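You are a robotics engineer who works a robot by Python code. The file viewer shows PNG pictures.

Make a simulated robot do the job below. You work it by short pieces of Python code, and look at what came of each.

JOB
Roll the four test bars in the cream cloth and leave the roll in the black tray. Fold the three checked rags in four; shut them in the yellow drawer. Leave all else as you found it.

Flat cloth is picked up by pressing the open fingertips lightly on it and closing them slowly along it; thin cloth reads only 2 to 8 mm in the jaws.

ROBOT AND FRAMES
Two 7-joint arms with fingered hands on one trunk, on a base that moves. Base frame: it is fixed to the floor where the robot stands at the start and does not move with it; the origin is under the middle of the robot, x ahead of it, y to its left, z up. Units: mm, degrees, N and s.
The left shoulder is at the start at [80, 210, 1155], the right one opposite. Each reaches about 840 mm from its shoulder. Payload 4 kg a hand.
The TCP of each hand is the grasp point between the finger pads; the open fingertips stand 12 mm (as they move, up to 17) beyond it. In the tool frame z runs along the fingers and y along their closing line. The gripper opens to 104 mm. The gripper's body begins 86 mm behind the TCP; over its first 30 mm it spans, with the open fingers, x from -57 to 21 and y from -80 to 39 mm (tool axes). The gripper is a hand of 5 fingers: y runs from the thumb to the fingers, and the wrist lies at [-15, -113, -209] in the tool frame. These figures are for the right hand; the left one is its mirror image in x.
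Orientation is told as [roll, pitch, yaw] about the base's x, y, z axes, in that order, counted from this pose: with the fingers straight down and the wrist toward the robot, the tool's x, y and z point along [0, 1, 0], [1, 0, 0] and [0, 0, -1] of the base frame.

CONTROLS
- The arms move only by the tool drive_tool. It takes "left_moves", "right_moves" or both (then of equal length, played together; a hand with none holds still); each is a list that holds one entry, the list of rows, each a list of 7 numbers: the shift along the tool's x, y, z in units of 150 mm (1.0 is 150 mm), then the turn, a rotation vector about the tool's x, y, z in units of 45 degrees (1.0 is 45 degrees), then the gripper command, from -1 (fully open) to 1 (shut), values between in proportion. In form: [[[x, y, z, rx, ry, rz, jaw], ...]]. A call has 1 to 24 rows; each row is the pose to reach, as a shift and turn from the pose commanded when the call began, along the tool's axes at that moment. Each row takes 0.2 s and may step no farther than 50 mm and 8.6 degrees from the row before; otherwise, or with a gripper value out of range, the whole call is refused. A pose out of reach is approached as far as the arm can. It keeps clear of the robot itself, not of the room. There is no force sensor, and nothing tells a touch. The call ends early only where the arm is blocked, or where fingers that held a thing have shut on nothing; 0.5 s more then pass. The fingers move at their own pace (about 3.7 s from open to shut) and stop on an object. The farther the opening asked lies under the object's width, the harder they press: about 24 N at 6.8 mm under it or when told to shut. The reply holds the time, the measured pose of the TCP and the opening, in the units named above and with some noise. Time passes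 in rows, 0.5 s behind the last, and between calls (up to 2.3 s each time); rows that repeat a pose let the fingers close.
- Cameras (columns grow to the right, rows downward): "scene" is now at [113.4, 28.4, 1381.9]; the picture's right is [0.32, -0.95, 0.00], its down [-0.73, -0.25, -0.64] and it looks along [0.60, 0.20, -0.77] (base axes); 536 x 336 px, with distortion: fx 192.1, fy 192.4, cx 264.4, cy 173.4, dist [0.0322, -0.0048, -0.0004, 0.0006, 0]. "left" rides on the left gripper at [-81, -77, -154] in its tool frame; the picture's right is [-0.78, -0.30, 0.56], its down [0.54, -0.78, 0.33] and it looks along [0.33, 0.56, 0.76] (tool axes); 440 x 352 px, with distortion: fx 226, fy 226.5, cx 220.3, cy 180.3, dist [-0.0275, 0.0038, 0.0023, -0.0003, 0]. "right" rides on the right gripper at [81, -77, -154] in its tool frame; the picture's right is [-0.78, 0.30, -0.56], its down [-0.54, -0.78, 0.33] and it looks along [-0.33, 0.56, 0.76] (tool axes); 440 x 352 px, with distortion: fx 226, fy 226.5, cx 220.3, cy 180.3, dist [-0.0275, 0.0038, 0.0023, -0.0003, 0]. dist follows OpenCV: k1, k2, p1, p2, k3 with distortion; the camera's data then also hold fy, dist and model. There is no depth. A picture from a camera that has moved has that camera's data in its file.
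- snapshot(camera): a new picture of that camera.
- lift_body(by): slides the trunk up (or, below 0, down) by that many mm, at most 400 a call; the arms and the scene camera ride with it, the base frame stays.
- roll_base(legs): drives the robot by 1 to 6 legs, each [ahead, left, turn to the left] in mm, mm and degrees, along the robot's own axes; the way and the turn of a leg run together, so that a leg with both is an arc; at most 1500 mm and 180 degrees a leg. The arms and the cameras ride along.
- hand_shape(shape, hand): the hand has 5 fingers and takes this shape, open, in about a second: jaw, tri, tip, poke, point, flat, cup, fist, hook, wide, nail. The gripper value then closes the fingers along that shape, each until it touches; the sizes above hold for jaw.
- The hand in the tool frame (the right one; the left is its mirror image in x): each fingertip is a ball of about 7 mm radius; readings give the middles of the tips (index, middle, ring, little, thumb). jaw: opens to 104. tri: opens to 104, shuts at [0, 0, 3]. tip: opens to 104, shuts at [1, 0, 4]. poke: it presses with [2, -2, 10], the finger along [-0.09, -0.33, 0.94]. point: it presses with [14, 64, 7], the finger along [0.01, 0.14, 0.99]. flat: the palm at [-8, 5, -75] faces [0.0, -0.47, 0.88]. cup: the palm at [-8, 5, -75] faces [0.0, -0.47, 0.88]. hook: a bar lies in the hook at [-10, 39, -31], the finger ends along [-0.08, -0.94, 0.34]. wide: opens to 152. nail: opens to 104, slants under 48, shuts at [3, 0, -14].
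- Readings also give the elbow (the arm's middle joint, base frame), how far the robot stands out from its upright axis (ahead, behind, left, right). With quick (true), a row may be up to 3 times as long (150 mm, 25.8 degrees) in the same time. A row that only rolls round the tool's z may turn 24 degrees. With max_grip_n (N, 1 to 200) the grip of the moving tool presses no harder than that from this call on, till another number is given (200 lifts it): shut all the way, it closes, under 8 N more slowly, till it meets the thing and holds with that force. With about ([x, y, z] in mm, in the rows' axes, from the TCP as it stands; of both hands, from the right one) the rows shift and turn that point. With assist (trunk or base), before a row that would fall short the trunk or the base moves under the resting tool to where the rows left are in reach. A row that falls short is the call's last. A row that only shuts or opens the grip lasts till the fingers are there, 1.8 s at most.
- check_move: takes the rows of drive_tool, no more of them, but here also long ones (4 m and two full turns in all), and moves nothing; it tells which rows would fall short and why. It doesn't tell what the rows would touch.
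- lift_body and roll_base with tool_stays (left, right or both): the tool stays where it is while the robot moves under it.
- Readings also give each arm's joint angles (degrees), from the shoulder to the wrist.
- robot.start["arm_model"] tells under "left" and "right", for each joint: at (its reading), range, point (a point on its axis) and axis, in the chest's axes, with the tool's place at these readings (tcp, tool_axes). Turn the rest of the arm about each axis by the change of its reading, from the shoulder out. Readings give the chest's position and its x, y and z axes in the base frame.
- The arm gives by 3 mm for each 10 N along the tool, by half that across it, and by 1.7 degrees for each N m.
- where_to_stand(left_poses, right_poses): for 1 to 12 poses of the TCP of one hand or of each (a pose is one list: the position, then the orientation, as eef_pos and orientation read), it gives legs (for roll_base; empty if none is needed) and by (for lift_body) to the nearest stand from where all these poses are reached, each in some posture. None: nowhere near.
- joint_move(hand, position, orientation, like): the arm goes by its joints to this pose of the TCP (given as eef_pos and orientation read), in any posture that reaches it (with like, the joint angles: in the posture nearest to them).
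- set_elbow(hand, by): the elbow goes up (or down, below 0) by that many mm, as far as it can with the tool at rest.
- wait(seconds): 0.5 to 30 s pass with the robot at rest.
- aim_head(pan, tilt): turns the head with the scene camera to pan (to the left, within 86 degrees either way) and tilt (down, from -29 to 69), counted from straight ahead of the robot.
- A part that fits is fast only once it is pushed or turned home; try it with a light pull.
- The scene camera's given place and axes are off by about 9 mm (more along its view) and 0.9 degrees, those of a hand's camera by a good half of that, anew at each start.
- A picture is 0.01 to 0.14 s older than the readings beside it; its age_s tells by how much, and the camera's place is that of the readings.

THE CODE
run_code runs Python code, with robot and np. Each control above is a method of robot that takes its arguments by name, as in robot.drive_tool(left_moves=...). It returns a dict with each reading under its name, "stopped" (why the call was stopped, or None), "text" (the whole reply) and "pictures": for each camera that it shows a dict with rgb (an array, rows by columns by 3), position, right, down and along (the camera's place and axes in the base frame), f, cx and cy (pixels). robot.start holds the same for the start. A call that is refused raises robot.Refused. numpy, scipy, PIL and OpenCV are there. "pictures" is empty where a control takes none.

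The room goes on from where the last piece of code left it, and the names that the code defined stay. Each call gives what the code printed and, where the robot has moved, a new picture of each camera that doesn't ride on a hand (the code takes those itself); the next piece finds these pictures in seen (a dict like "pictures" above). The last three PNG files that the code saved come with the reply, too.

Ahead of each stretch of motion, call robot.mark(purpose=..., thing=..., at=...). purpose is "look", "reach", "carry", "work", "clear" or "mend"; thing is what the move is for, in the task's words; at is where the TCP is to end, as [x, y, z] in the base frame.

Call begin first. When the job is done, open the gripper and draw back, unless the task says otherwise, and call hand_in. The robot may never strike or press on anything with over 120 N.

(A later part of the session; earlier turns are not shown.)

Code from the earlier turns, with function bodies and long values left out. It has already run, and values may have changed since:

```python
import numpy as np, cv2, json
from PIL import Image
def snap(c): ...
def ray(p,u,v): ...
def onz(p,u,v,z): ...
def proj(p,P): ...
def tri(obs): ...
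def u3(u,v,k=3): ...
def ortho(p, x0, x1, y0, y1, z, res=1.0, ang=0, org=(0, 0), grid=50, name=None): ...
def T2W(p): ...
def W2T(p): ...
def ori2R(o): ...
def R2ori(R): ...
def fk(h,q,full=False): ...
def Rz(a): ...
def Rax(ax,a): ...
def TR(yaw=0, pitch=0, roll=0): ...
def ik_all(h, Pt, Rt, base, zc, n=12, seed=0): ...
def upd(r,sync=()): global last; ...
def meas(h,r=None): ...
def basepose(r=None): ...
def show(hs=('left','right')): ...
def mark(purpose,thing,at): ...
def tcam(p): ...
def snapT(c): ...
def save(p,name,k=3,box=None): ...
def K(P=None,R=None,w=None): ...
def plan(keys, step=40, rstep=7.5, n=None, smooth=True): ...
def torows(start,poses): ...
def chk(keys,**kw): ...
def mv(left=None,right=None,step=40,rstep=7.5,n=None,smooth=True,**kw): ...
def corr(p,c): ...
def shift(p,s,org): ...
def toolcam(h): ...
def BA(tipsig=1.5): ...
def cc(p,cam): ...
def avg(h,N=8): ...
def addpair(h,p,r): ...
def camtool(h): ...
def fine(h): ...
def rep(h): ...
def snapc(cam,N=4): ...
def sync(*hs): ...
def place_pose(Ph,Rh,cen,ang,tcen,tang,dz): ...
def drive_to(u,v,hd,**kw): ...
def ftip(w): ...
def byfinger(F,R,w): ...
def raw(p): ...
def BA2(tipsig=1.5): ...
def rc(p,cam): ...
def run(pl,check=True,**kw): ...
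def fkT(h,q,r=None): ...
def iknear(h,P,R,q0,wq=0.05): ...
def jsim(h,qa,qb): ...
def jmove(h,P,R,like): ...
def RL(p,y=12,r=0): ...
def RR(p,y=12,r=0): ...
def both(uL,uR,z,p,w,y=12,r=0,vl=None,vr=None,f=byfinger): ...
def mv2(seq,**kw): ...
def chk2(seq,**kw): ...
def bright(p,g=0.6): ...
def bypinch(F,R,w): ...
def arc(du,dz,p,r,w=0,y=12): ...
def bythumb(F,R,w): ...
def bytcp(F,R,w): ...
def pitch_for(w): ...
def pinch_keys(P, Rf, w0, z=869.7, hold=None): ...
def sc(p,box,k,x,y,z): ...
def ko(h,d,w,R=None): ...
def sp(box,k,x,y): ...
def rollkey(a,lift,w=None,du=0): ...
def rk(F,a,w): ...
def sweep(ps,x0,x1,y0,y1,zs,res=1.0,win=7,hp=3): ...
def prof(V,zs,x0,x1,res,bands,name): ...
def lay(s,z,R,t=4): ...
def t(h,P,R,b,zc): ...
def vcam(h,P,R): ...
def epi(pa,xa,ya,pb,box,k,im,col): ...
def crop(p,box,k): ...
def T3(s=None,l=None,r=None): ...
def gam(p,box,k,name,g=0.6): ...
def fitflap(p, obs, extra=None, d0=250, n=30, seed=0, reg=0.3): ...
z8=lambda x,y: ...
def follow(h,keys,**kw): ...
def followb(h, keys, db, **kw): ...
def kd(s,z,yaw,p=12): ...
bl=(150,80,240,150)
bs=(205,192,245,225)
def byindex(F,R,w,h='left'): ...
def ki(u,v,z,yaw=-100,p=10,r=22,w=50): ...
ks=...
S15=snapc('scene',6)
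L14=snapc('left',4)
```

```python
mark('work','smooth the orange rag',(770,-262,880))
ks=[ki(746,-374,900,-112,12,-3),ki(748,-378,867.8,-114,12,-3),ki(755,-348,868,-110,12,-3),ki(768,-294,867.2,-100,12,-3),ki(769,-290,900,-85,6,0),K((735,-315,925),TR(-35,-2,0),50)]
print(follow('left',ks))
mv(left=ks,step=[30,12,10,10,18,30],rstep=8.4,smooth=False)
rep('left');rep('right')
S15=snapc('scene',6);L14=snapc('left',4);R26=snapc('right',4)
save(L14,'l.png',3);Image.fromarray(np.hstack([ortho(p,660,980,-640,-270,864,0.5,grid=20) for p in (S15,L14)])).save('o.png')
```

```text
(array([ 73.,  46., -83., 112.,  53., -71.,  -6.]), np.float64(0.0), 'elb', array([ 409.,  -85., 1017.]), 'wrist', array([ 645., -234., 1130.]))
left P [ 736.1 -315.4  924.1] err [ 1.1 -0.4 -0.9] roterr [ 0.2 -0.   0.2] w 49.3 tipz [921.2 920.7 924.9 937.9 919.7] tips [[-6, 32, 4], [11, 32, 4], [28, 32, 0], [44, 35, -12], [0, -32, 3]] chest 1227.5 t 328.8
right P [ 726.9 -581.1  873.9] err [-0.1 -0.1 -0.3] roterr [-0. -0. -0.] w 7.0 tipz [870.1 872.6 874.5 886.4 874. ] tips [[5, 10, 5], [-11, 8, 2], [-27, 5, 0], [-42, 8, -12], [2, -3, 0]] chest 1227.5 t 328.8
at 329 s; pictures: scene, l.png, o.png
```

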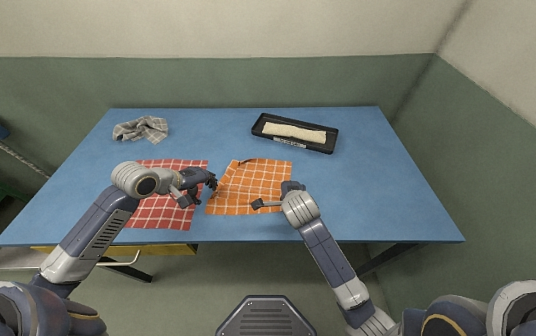

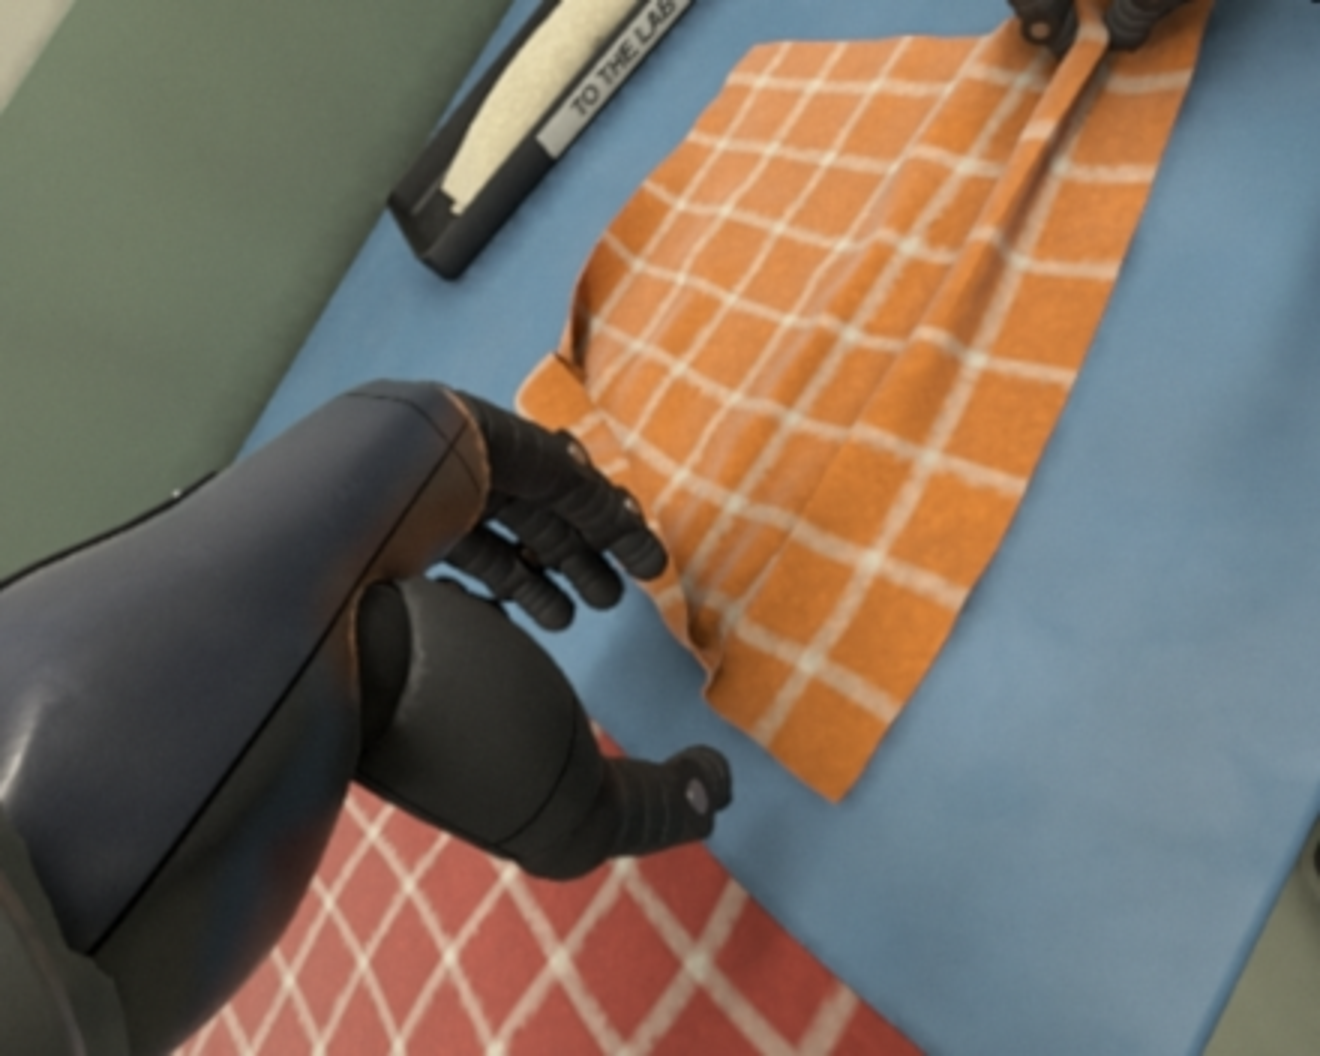

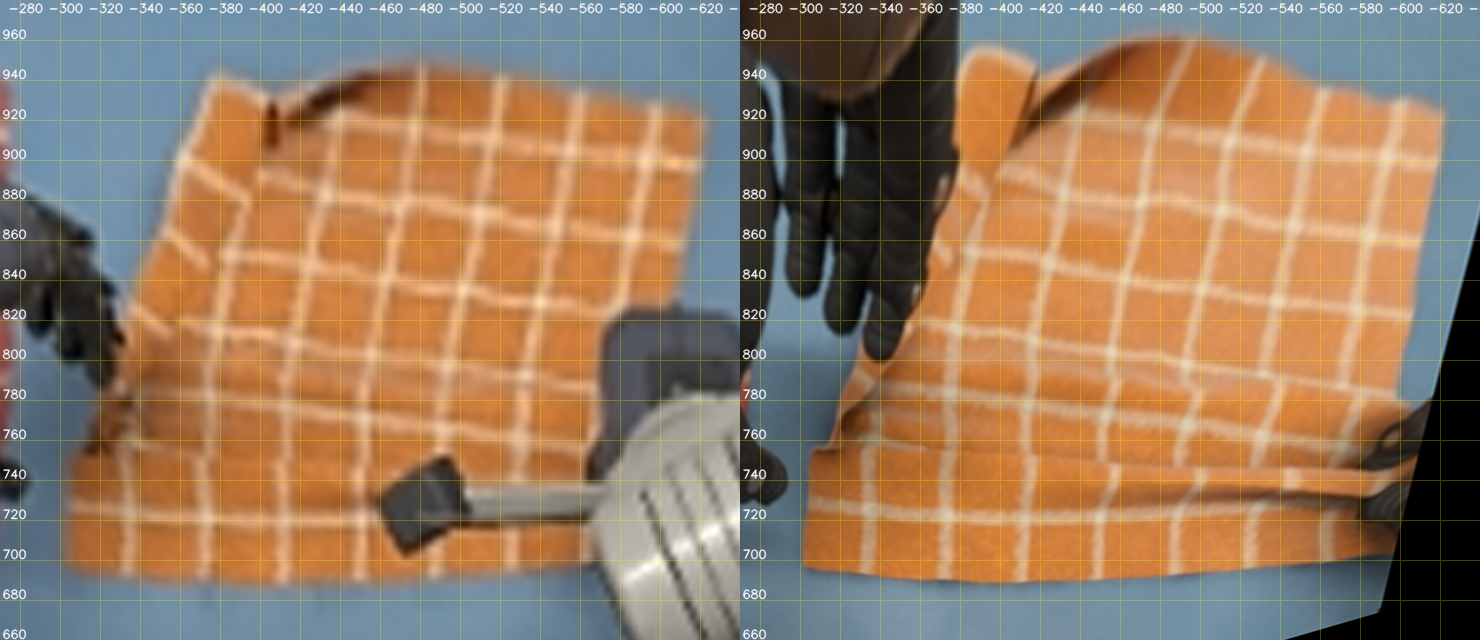

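```python
mark('reach','orange rag, near left corner',(741,-335,870))
Rl=lambda p:TR(-4,p,0)
print(follow('left',[K((740,-334,895),Rl(-1.4),52),K((740,-335,869.8),Rl(-1.4),52)]))
mv(left=[K((740,-334,897),Rl(-1.4),52),K((740,-335,869.9),Rl(-1.4),52)],n=[4,3])
rep('left')
mv(left=pinch_keys((740,-335),Rl,52,z=869.9),smooth=False,max_grip_n=12)
rep('left')
L14=snapc('left',4);save(L14,'l.png',3)
for z in (1750,1900,2050):
    P=T2W((600,-290,z));r=robot.where_to_stand(left_poses=[[float(x) for x in P]+[0,-150,16.7]]);print(z,r['text'][:200])
```

```text
(array([ 70.,  32., -94., 112.,  14., -74.,  32.]), np.float64(0.0), 'elb', array([ 400., -137.,  974.]), 'wrist', array([ 623., -312., 1076.]))
left P [ 740.7 -336.   873.2] err [ 0.7 -1.   3.3] roterr [ 0.1 -0.2  0.1] w 51.0 tipz [870.2 869.4 873.4 886.7 869.6] tips [[-6, 32, 4], [11, 33, 5], [28, 33, 1], [44, 35, -12], [0, -34, 3]] chest 1227.4 t 330.8
left P [ 741.7 -334.9  871.6] err [1.7 0.1 2.3] roterr [ 0.  -0.2  0.1] w 9.9 tipz [869.4 870.1 872.4 884.6 871.5] tips [[-6, 10, 3], [11, 12, 3], [27, 8, 0], [43, 10, -12], [-1, -4, 0]] chest 1227.3 t 334.0
1750 legs: []
by: 0.0
1900 legs: []
by: 100.0
2050 legs: []
by: 200.0
at 334 s; pictures: scene, l.png
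```

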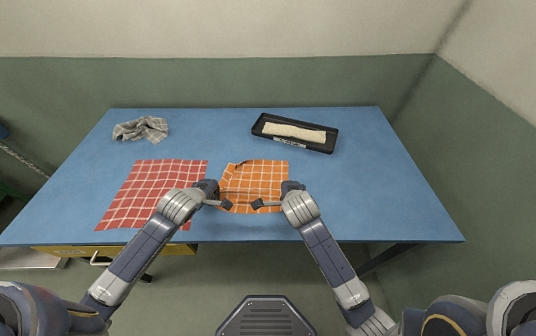

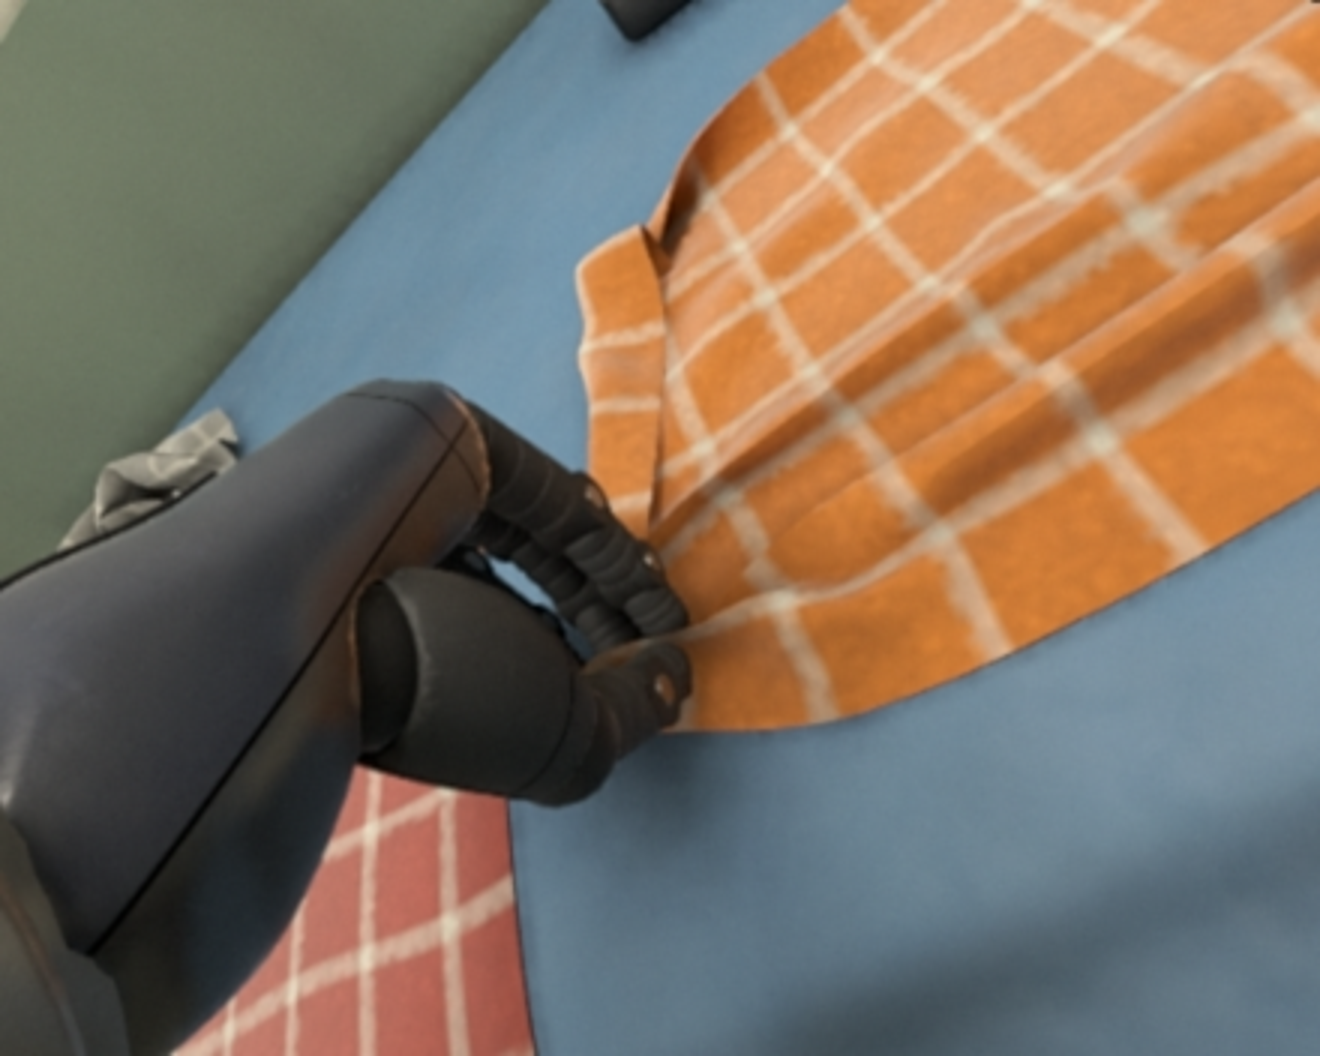

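```python
mark('work','fold the orange rag',(700,-545,1130))
kl=[K((775,-345,960),TR(-4,-7,0)),K((810,-376,1165),TR(-3,-20,0))]
kr=[K((768,-591,950),TR(-1,-7,0)),K((810,-622,1148),TR(2,-20,0))]
mv(left=kl,right=kr,step=[20,28])
drive_to(183,-546,-1)
show()
S15=snapc('scene',3);L14=snapc('left',2);R26=snapc('right',2)
save(S15,'s.png',6,(170,80,370,260));save(L14,'l.png',3);save(R26,'r.png',3)
```

```text
leg [-96.3 -48.2  -0.1]
t 339.6 base [ 184.2 -548.8   -0.9] chest z 1228.1
left P [ 714.9 -422.4 1164.3] ori [ -0. -20.  -3.] err [-0.1 -0.3 -0.4] w 7.3 q [32.2, 71.0, -50.8, 114.9, 32.0, -100.5, 45.3] elb [ 498. -181. 1118.]
right P [ 714.8 -668.1 1148.2] ori [  0.3 -19.9   2.2] err [ 0.6 -0.6  0.2] w 7.0 q [11.2, 54.2, -30.4, 114.2, 9.8, -106.1, 25.9] elb [ 487. -819. 1039.]
at 345 s; pictures: scene, s.png, l.png, r.png
```

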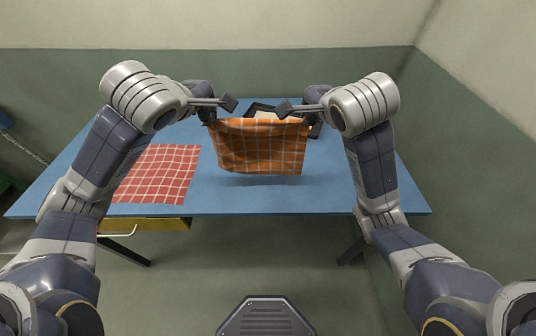

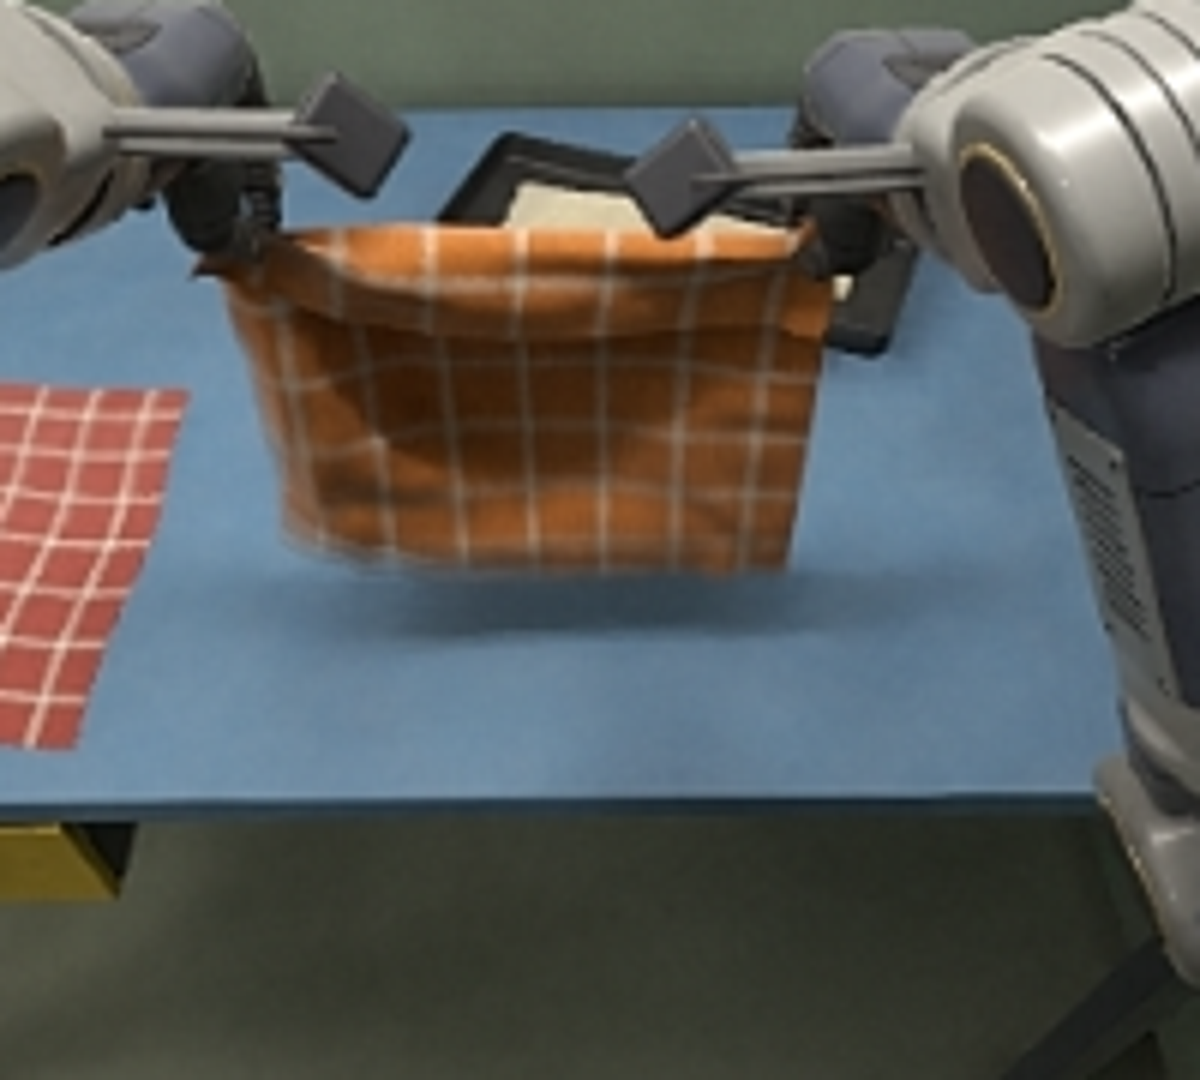

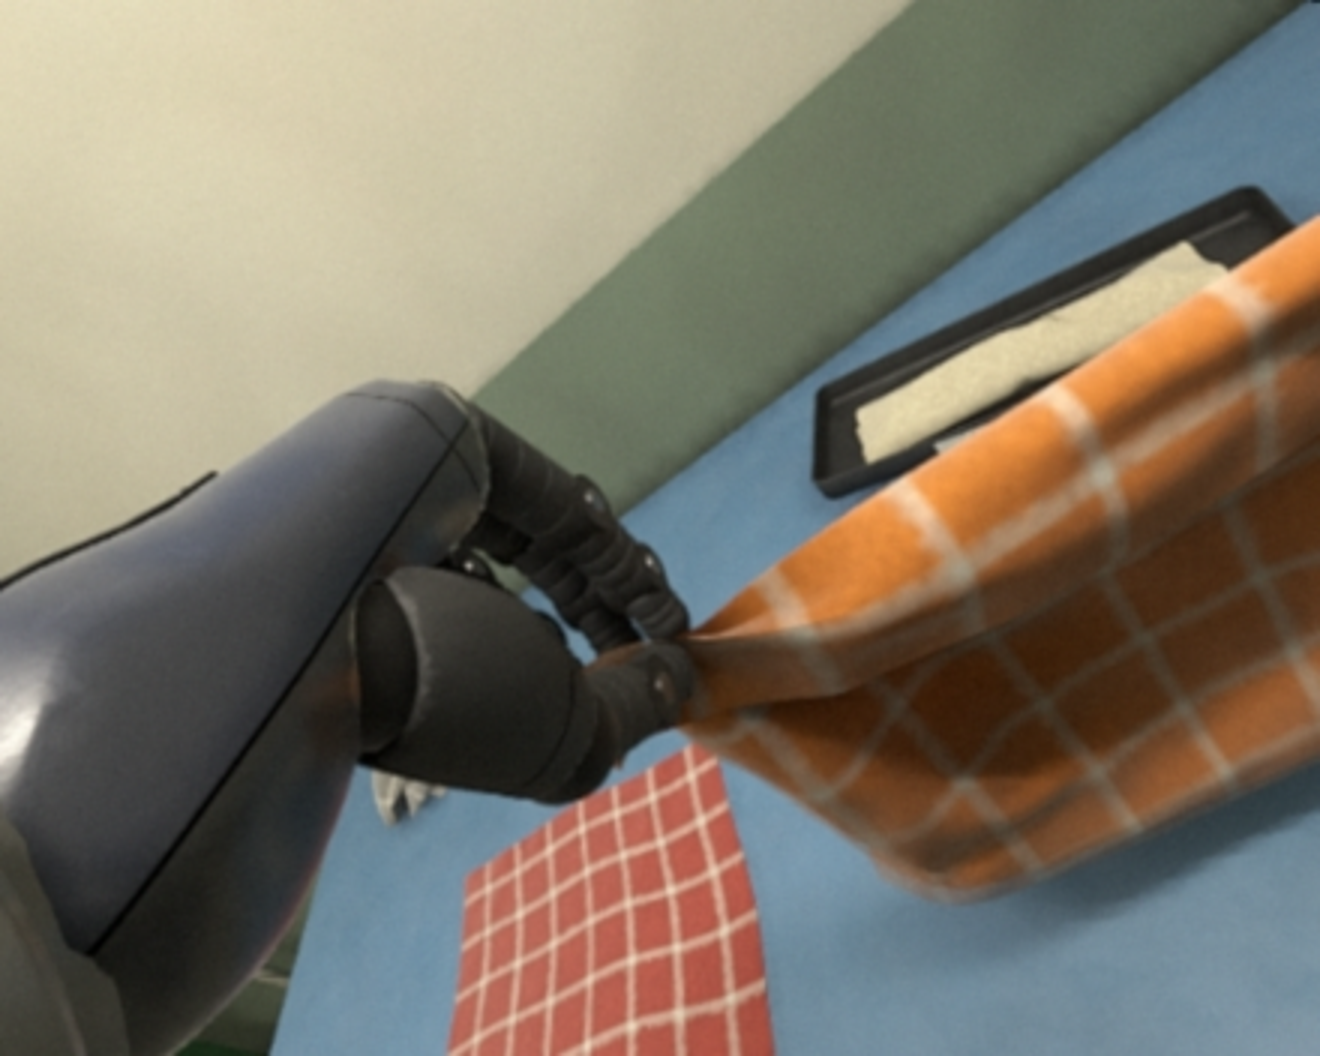

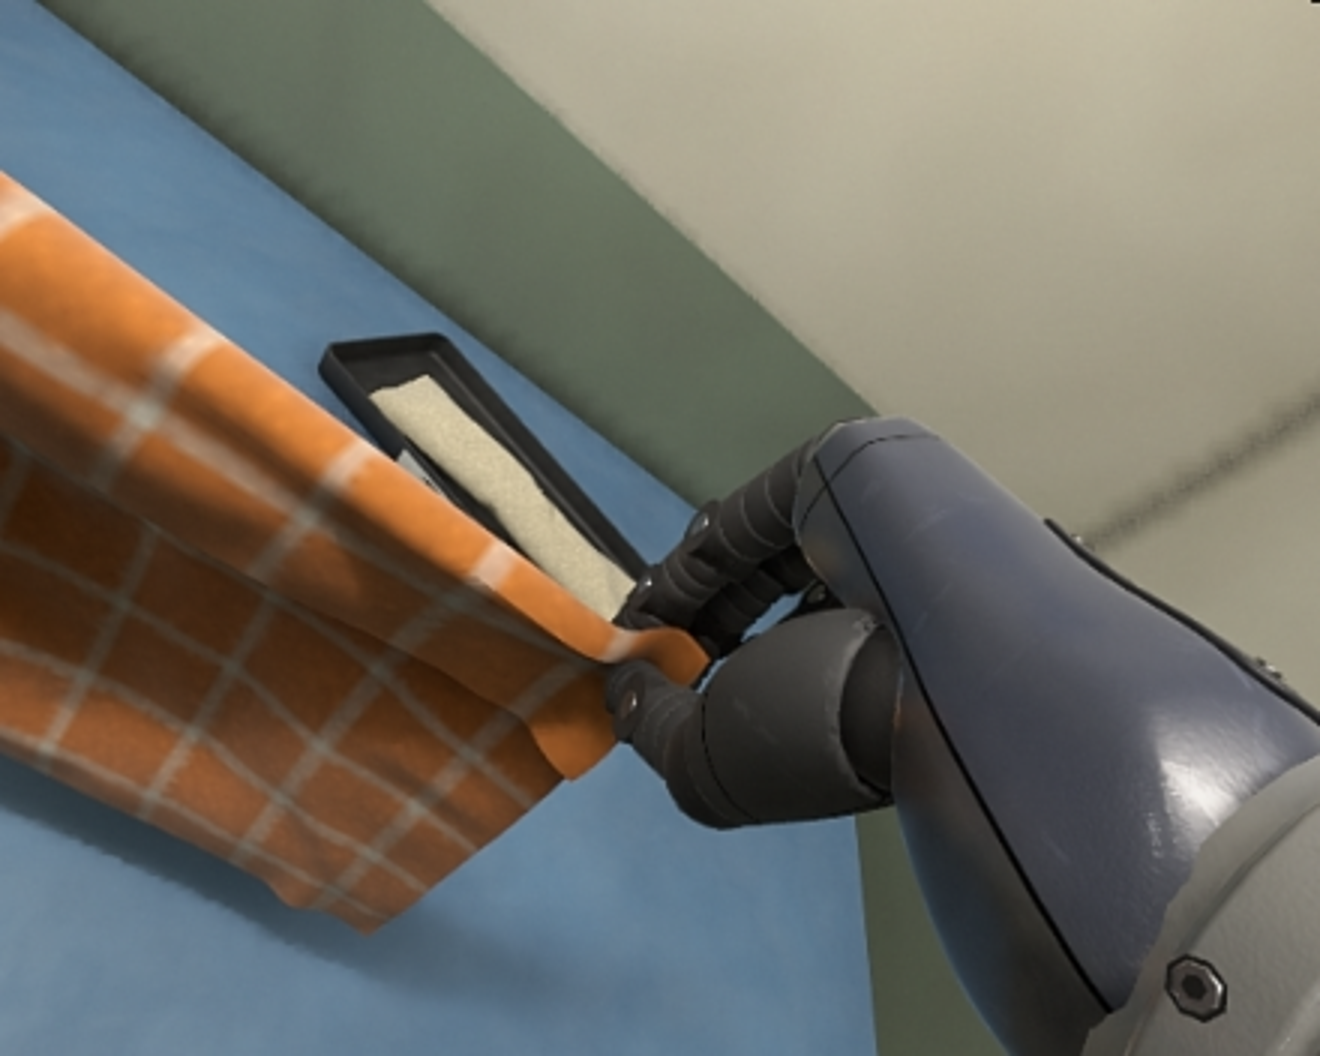

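```python
S15=snapc('scene',8);L14=snapc('left',4);R26=snapc('right',3)
bs=(195,105,315,190);bl=(215,215,400,320);br=(0,200,200,330)
gam(S15,bs,10,'s.png',0.75);gam(L14,bl,7,'l.png',0.7);gam(R26,br,6,'r.png',0.7)
```

```text
at 345 s; pictures: s.png, l.png, r.png
```

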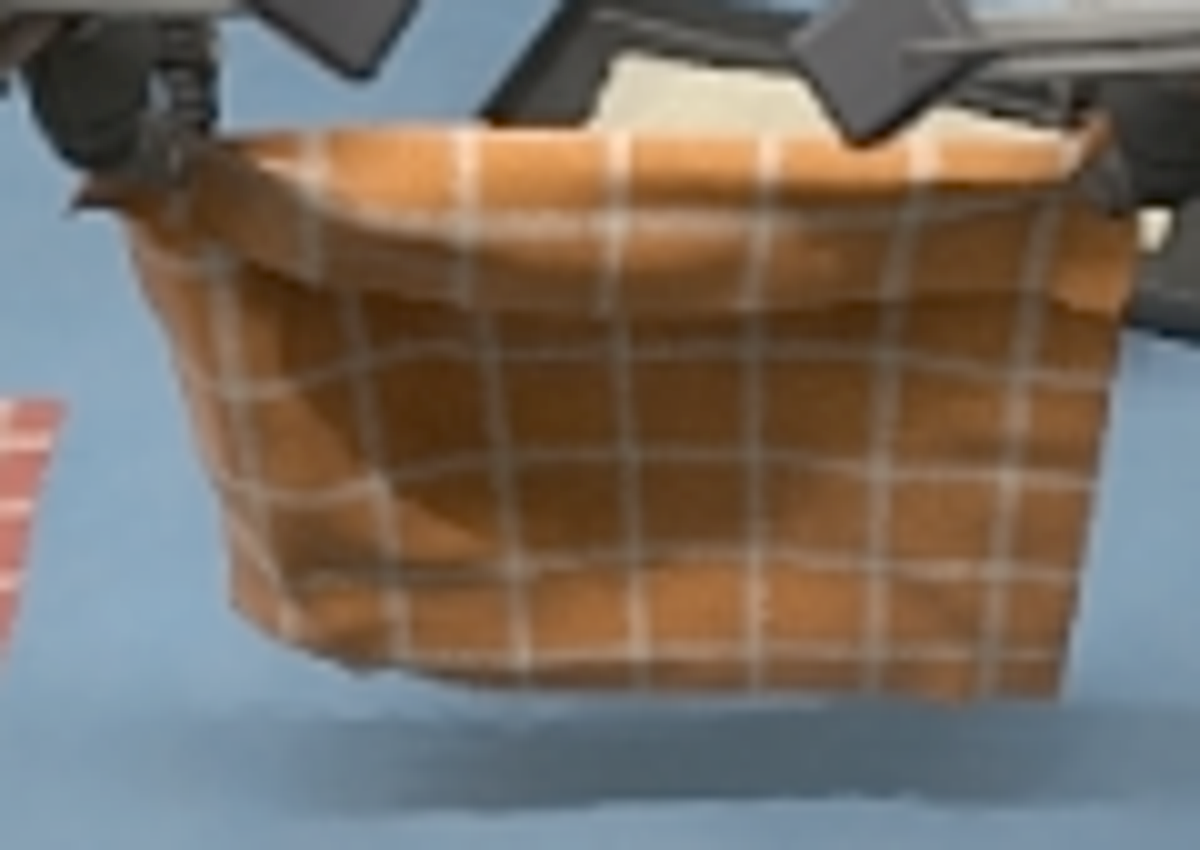

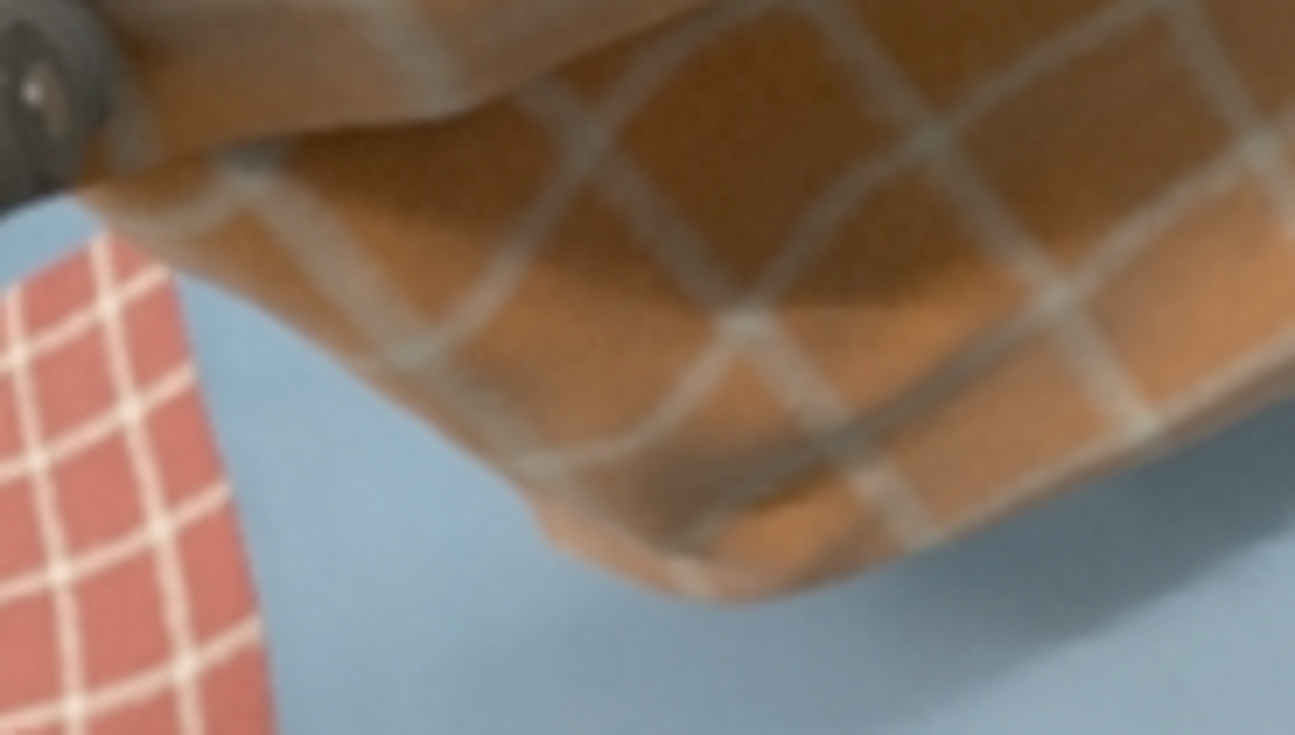

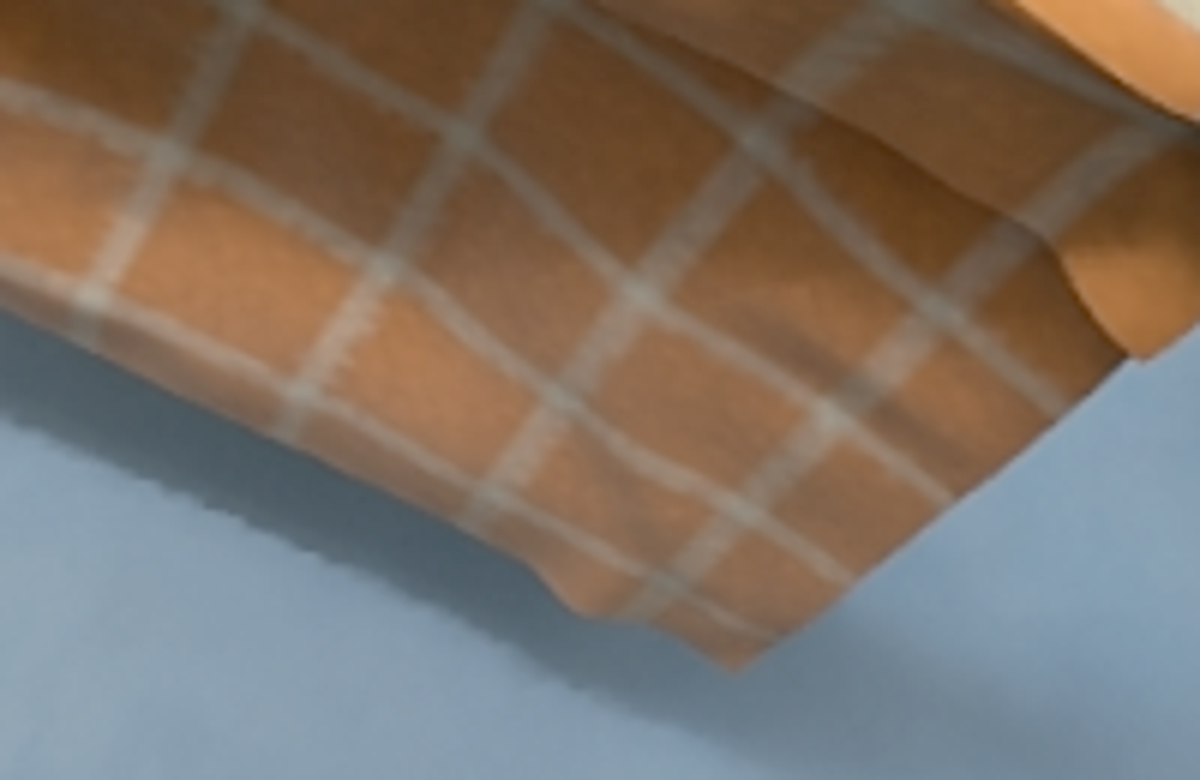

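```python
def T3(s=None,l=None,r=None):
    o=[]
    if s:o.append((S15,*sp(bs,10,*s)))
    if l:o.append((L14,*sp(bl,7,*l)))
    if r:o.append((R26,*sp(br,6,*r)))
    return tri(o)
print('BR',T3((1058,695),None,(735,672)))
print('r270',T3((993,655),None,(668,585)));print('r230',T3((1003,572),None,(748,512)));print('r190',T3((1010,472),None,(828,415)));print('r150',T3((1022,378),None,(940,310)))
print('m270',T3((640,655),None,(93,298)));print('m230',T3((635,560),None,(172,152)))
print('l3 270',T3((522,660),(1143,430)));print('l2 270',T3((402,660),(925,545)));print('l2 230',T3((395,578),(838,445)));print('l2 190',T3((382,485),(748,322)));print('l2 150',T3((360,362),(585,150)))
print('l1 190',T3((255,490),(545,462)));print('l1 150',T3((235,390),(410,355)));print('l1 110',T3((218,265),(245,175)))
print('flap R',T3((1118,315),None,(1140,360)),T3((1040,290),None,(1025,225)));print('flap L2',T3((312,285),(435,112)))
```

```text
BR (array([ 706.3, -680.6,  934.1]), [0.2, 0.2])
r270 (array([ 709.4, -655.8,  952.8]), [0.4, 0.4])
r230 (array([ 711.9, -655.4,  992.4]), [0.1, 0.1])
r190 (array([ 712.3, -651.7, 1037.7]), [0.6, 0.6])
r150 (array([ 720.2, -653.3, 1069.2]), [0.2, 0.2])
m270 (array([ 711.8, -535.9,  953.9]), [0.2, 0.2])
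m230 (array([ 725.3, -534.8,  987.5]), [0.8, 0.8])
l3 270 (array([ 707.4, -496.9,  958. ]), [0.6, 0.6])
l2 270 (array([ 704. , -457.1,  963.1]), [0.2, 0.2])
l2 230 (array([ 709.7, -458. ,  997.5]), [0.7, 0.7])
l2 190 (array([ 714.6, -459.5, 1035.2]), [0.1, 0.1])
l2 150 (array([ 728.3, -456.7, 1073. ]), [0.2, 0.2])
l1 190 (array([ 706.5, -423.2, 1042.1]), [0.5, 0.5])
l1 150 (array([ 707.9, -423.9, 1081.7]), [0.5, 0.5])
l1 110 (array([ 718.2, -424.8, 1118.7]), [1.1, 1.1])
flap R (array([ 704.3, -673.4, 1106.7]), [0.6, 0.6]) (array([ 718.1, -652.3, 1103.3]), [1.4, 1.4])
flap L2 (array([ 717.5, -449.4, 1111.3]), [0.9, 0.9])
at 345 s; pictures: none, as the robot has not moved
```

```python
vL,vR=-421,-669
def pr2(u,z,p,dz=0,du=0,w=None,y=0): return K((u+du,vL,z+dz),TR(-3-y,p,0),w),K((u,vR,z),TR(1+y,p,0),w)
seq=[pr2(650,1092,-17,12),pr2(668,1077,-14,12),pr2(712,1060,-10,12,1),pr2(785,1005,-4,9,4),pr2(852,942,2,6,7)]
kl,kr=[s[0] for s in seq],[s[1] for s in seq]
print(follow('left',kl[:1]),follow('right',kr[:1]))
mv(left=kl,right=kr,step=[24,12,16,20,20])
show()
S15=snapc('scene',6);L14=snapc('left',4);R26=snapc('right',4)
save(L14,'l.png',3);save(R26,'r.png',3);ortho(S15,600,900,-730,-360,863,0.4,grid=20,name='o.png');
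```

```text
(array([  38.,   61.,  -59.,  129.,   27., -104.,   49.]), np.float64(0.0), 'elb', array([ 462., -172., 1072.]), 'wrist', array([ 481., -397., 1271.])) (array([  13.,   41.,  -37.,  127.,    3., -110.,   28.]), np.float64(0.0), 'elb', array([ 439., -818.,  992.]), 'wrist', array([ 481., -687., 1259.]))
t 349.6 base [ 184.4 -548.7   -0.9] chest z 1228.1
left P [ 858.4 -420.9  948. ] ori [-0.2  1.7 -3.1] err [-0.6  0.1 -0. ] w 7.3 q [20.7, 63.4, -58.5, 63.6, 34.5, -71.4, 29.5] elb [ 510. -234. 1084.]
right P [ 852.5 -669.1  943.1] ori [0.1 2.  1.2] err [ 0.5 -0.1  1.1] w 7.0 q [6.3, 53.9, -31.0, 62.6, 14.3, -77.1, 20.1] elb [ 491. -799. 1038.]
at 350 s; pictures: scene, l.png, r.png, o.png
```

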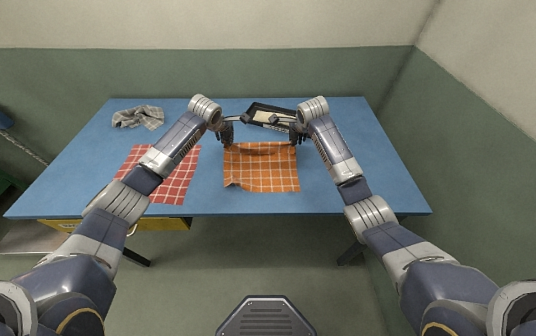

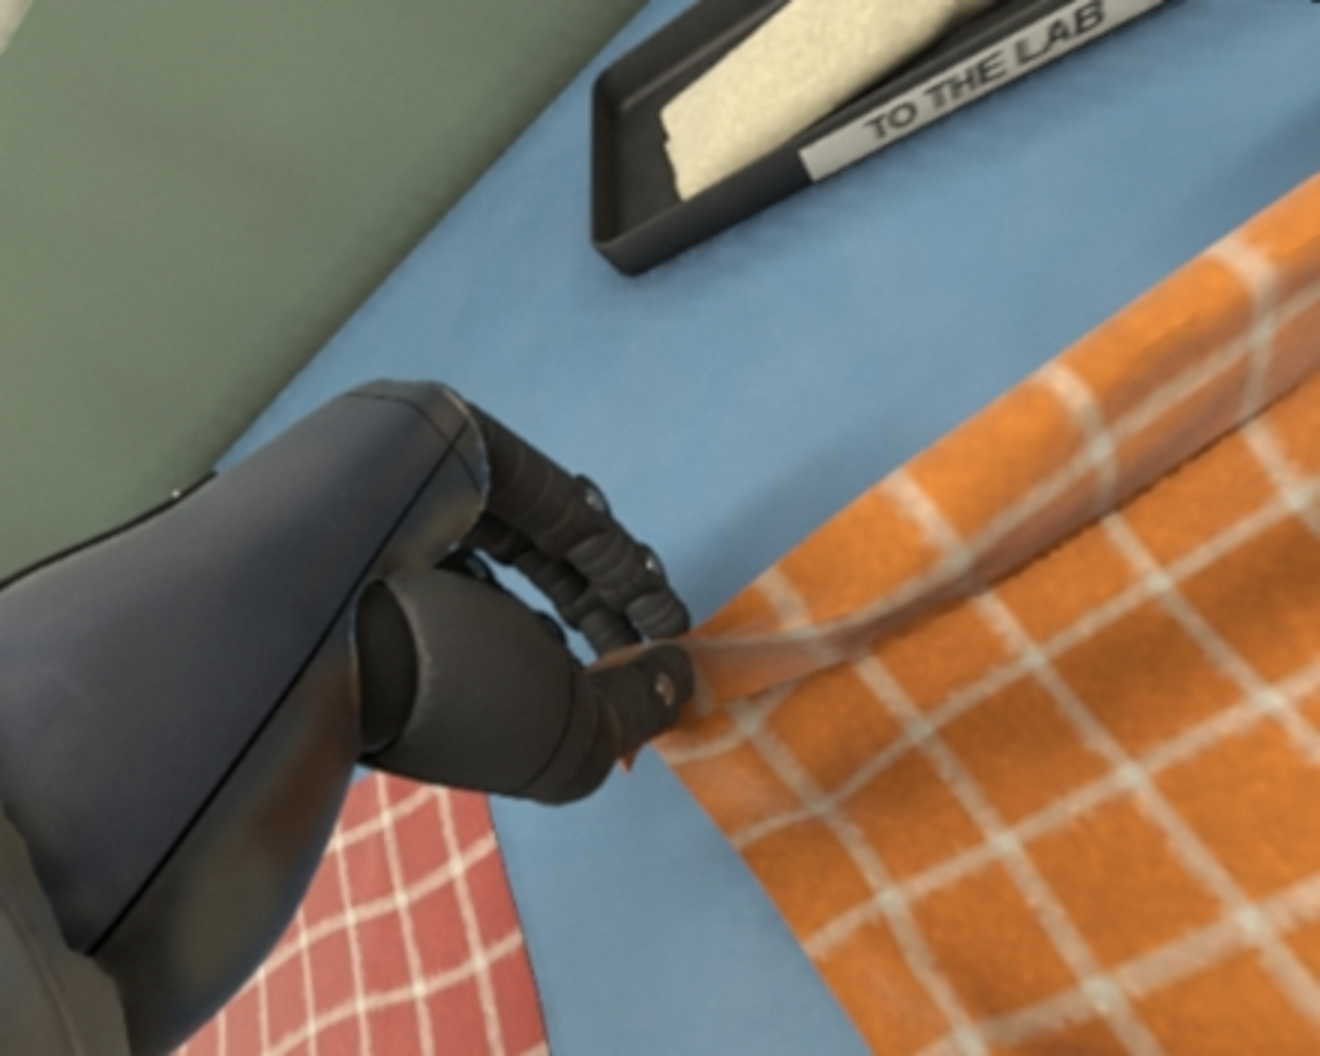

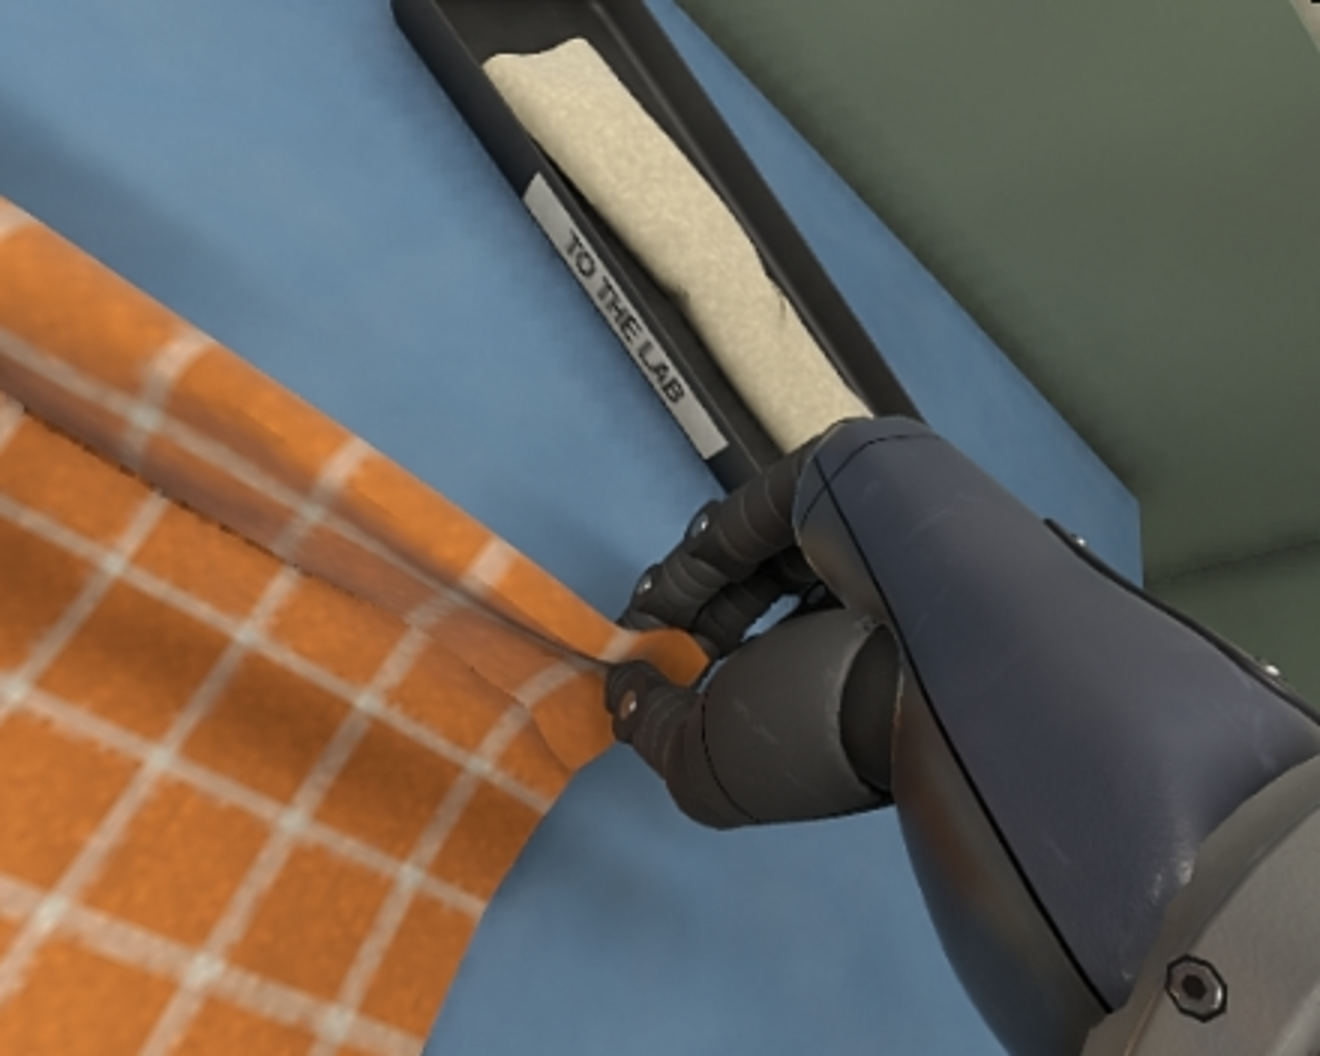

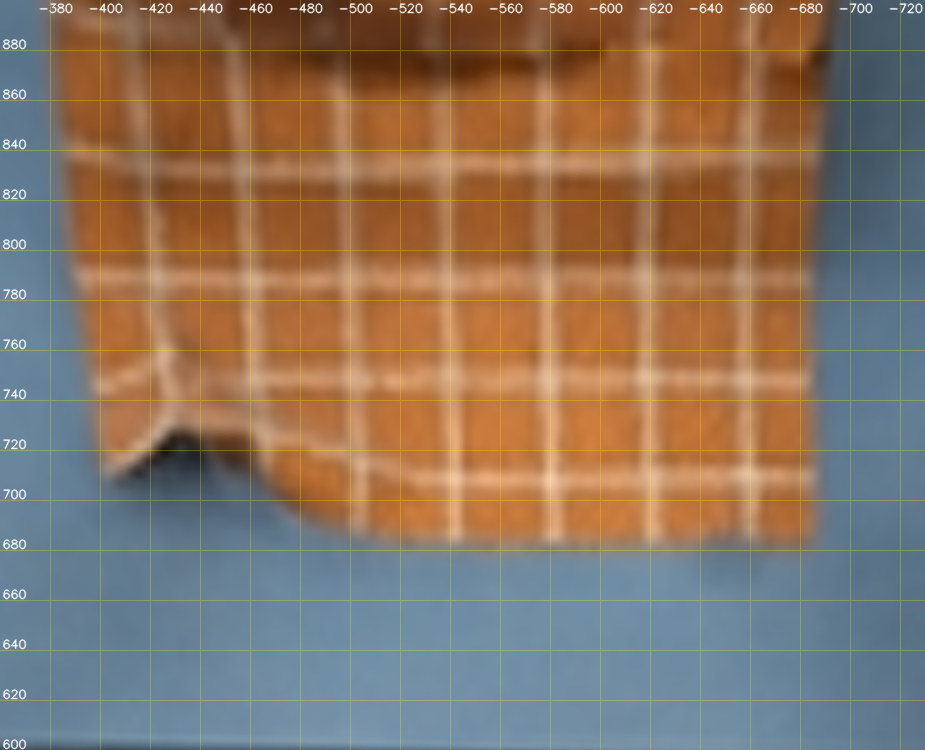

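```python
seq=[pr2(825,940,12,6,2),pr2(782,932,28,5,-4),pr2(748,918,42,4,-8)]
kl,kr=[s[0] for s in seq],[s[1] for s in seq]
print(follow('left',kl),follow('right',kr))
mv(left=kl,right=kr,step=16)
show()
S15=snapc('scene',6);L14=snapc('left',4);R26=snapc('right',4)
save(L14,'l.png',3);save(R26,'r.png',3);save(S15,'s.png',8,(195,115,335,215))
```

```text
(array([  12.,   68.,  -56.,   46.,   52., -101.,   22.]), np.float64(0.0), 'elb', array([ 535., -269., 1105.]), 'wrist', array([ 796., -409., 1153.])) (array([  -0.,   64.,  -27.,   39.,   26., -105.,   16.]), np.float64(0.0), 'elb', array([ 525., -773., 1081.]), 'wrist', array([ 804., -683., 1149.]))
t 352.5 base [ 184.4 -548.7   -0.9] chest z 1227.8
left P [ 740.2 -421.1  921.7] ori [ 0.1 42.1 -2.9] err [ 0.2 -0.1 -0.3] w 7.0 q [12.7, 68.0, -55.8, 47.1, 52.5, -101.8, 23.1] elb [ 533. -267. 1105.]
right P [ 749.  -669.1  918.9] ori [ 0.3 41.9  1.2] err [ 1.  -0.1  0.9] w 7.0 q [0.2, 63.7, -26.7, 40.7, 25.7, -105.1, 15.6] elb [ 523. -774. 1079.]
at 353 s; pictures: scene, l.png, r.png, s.png
```

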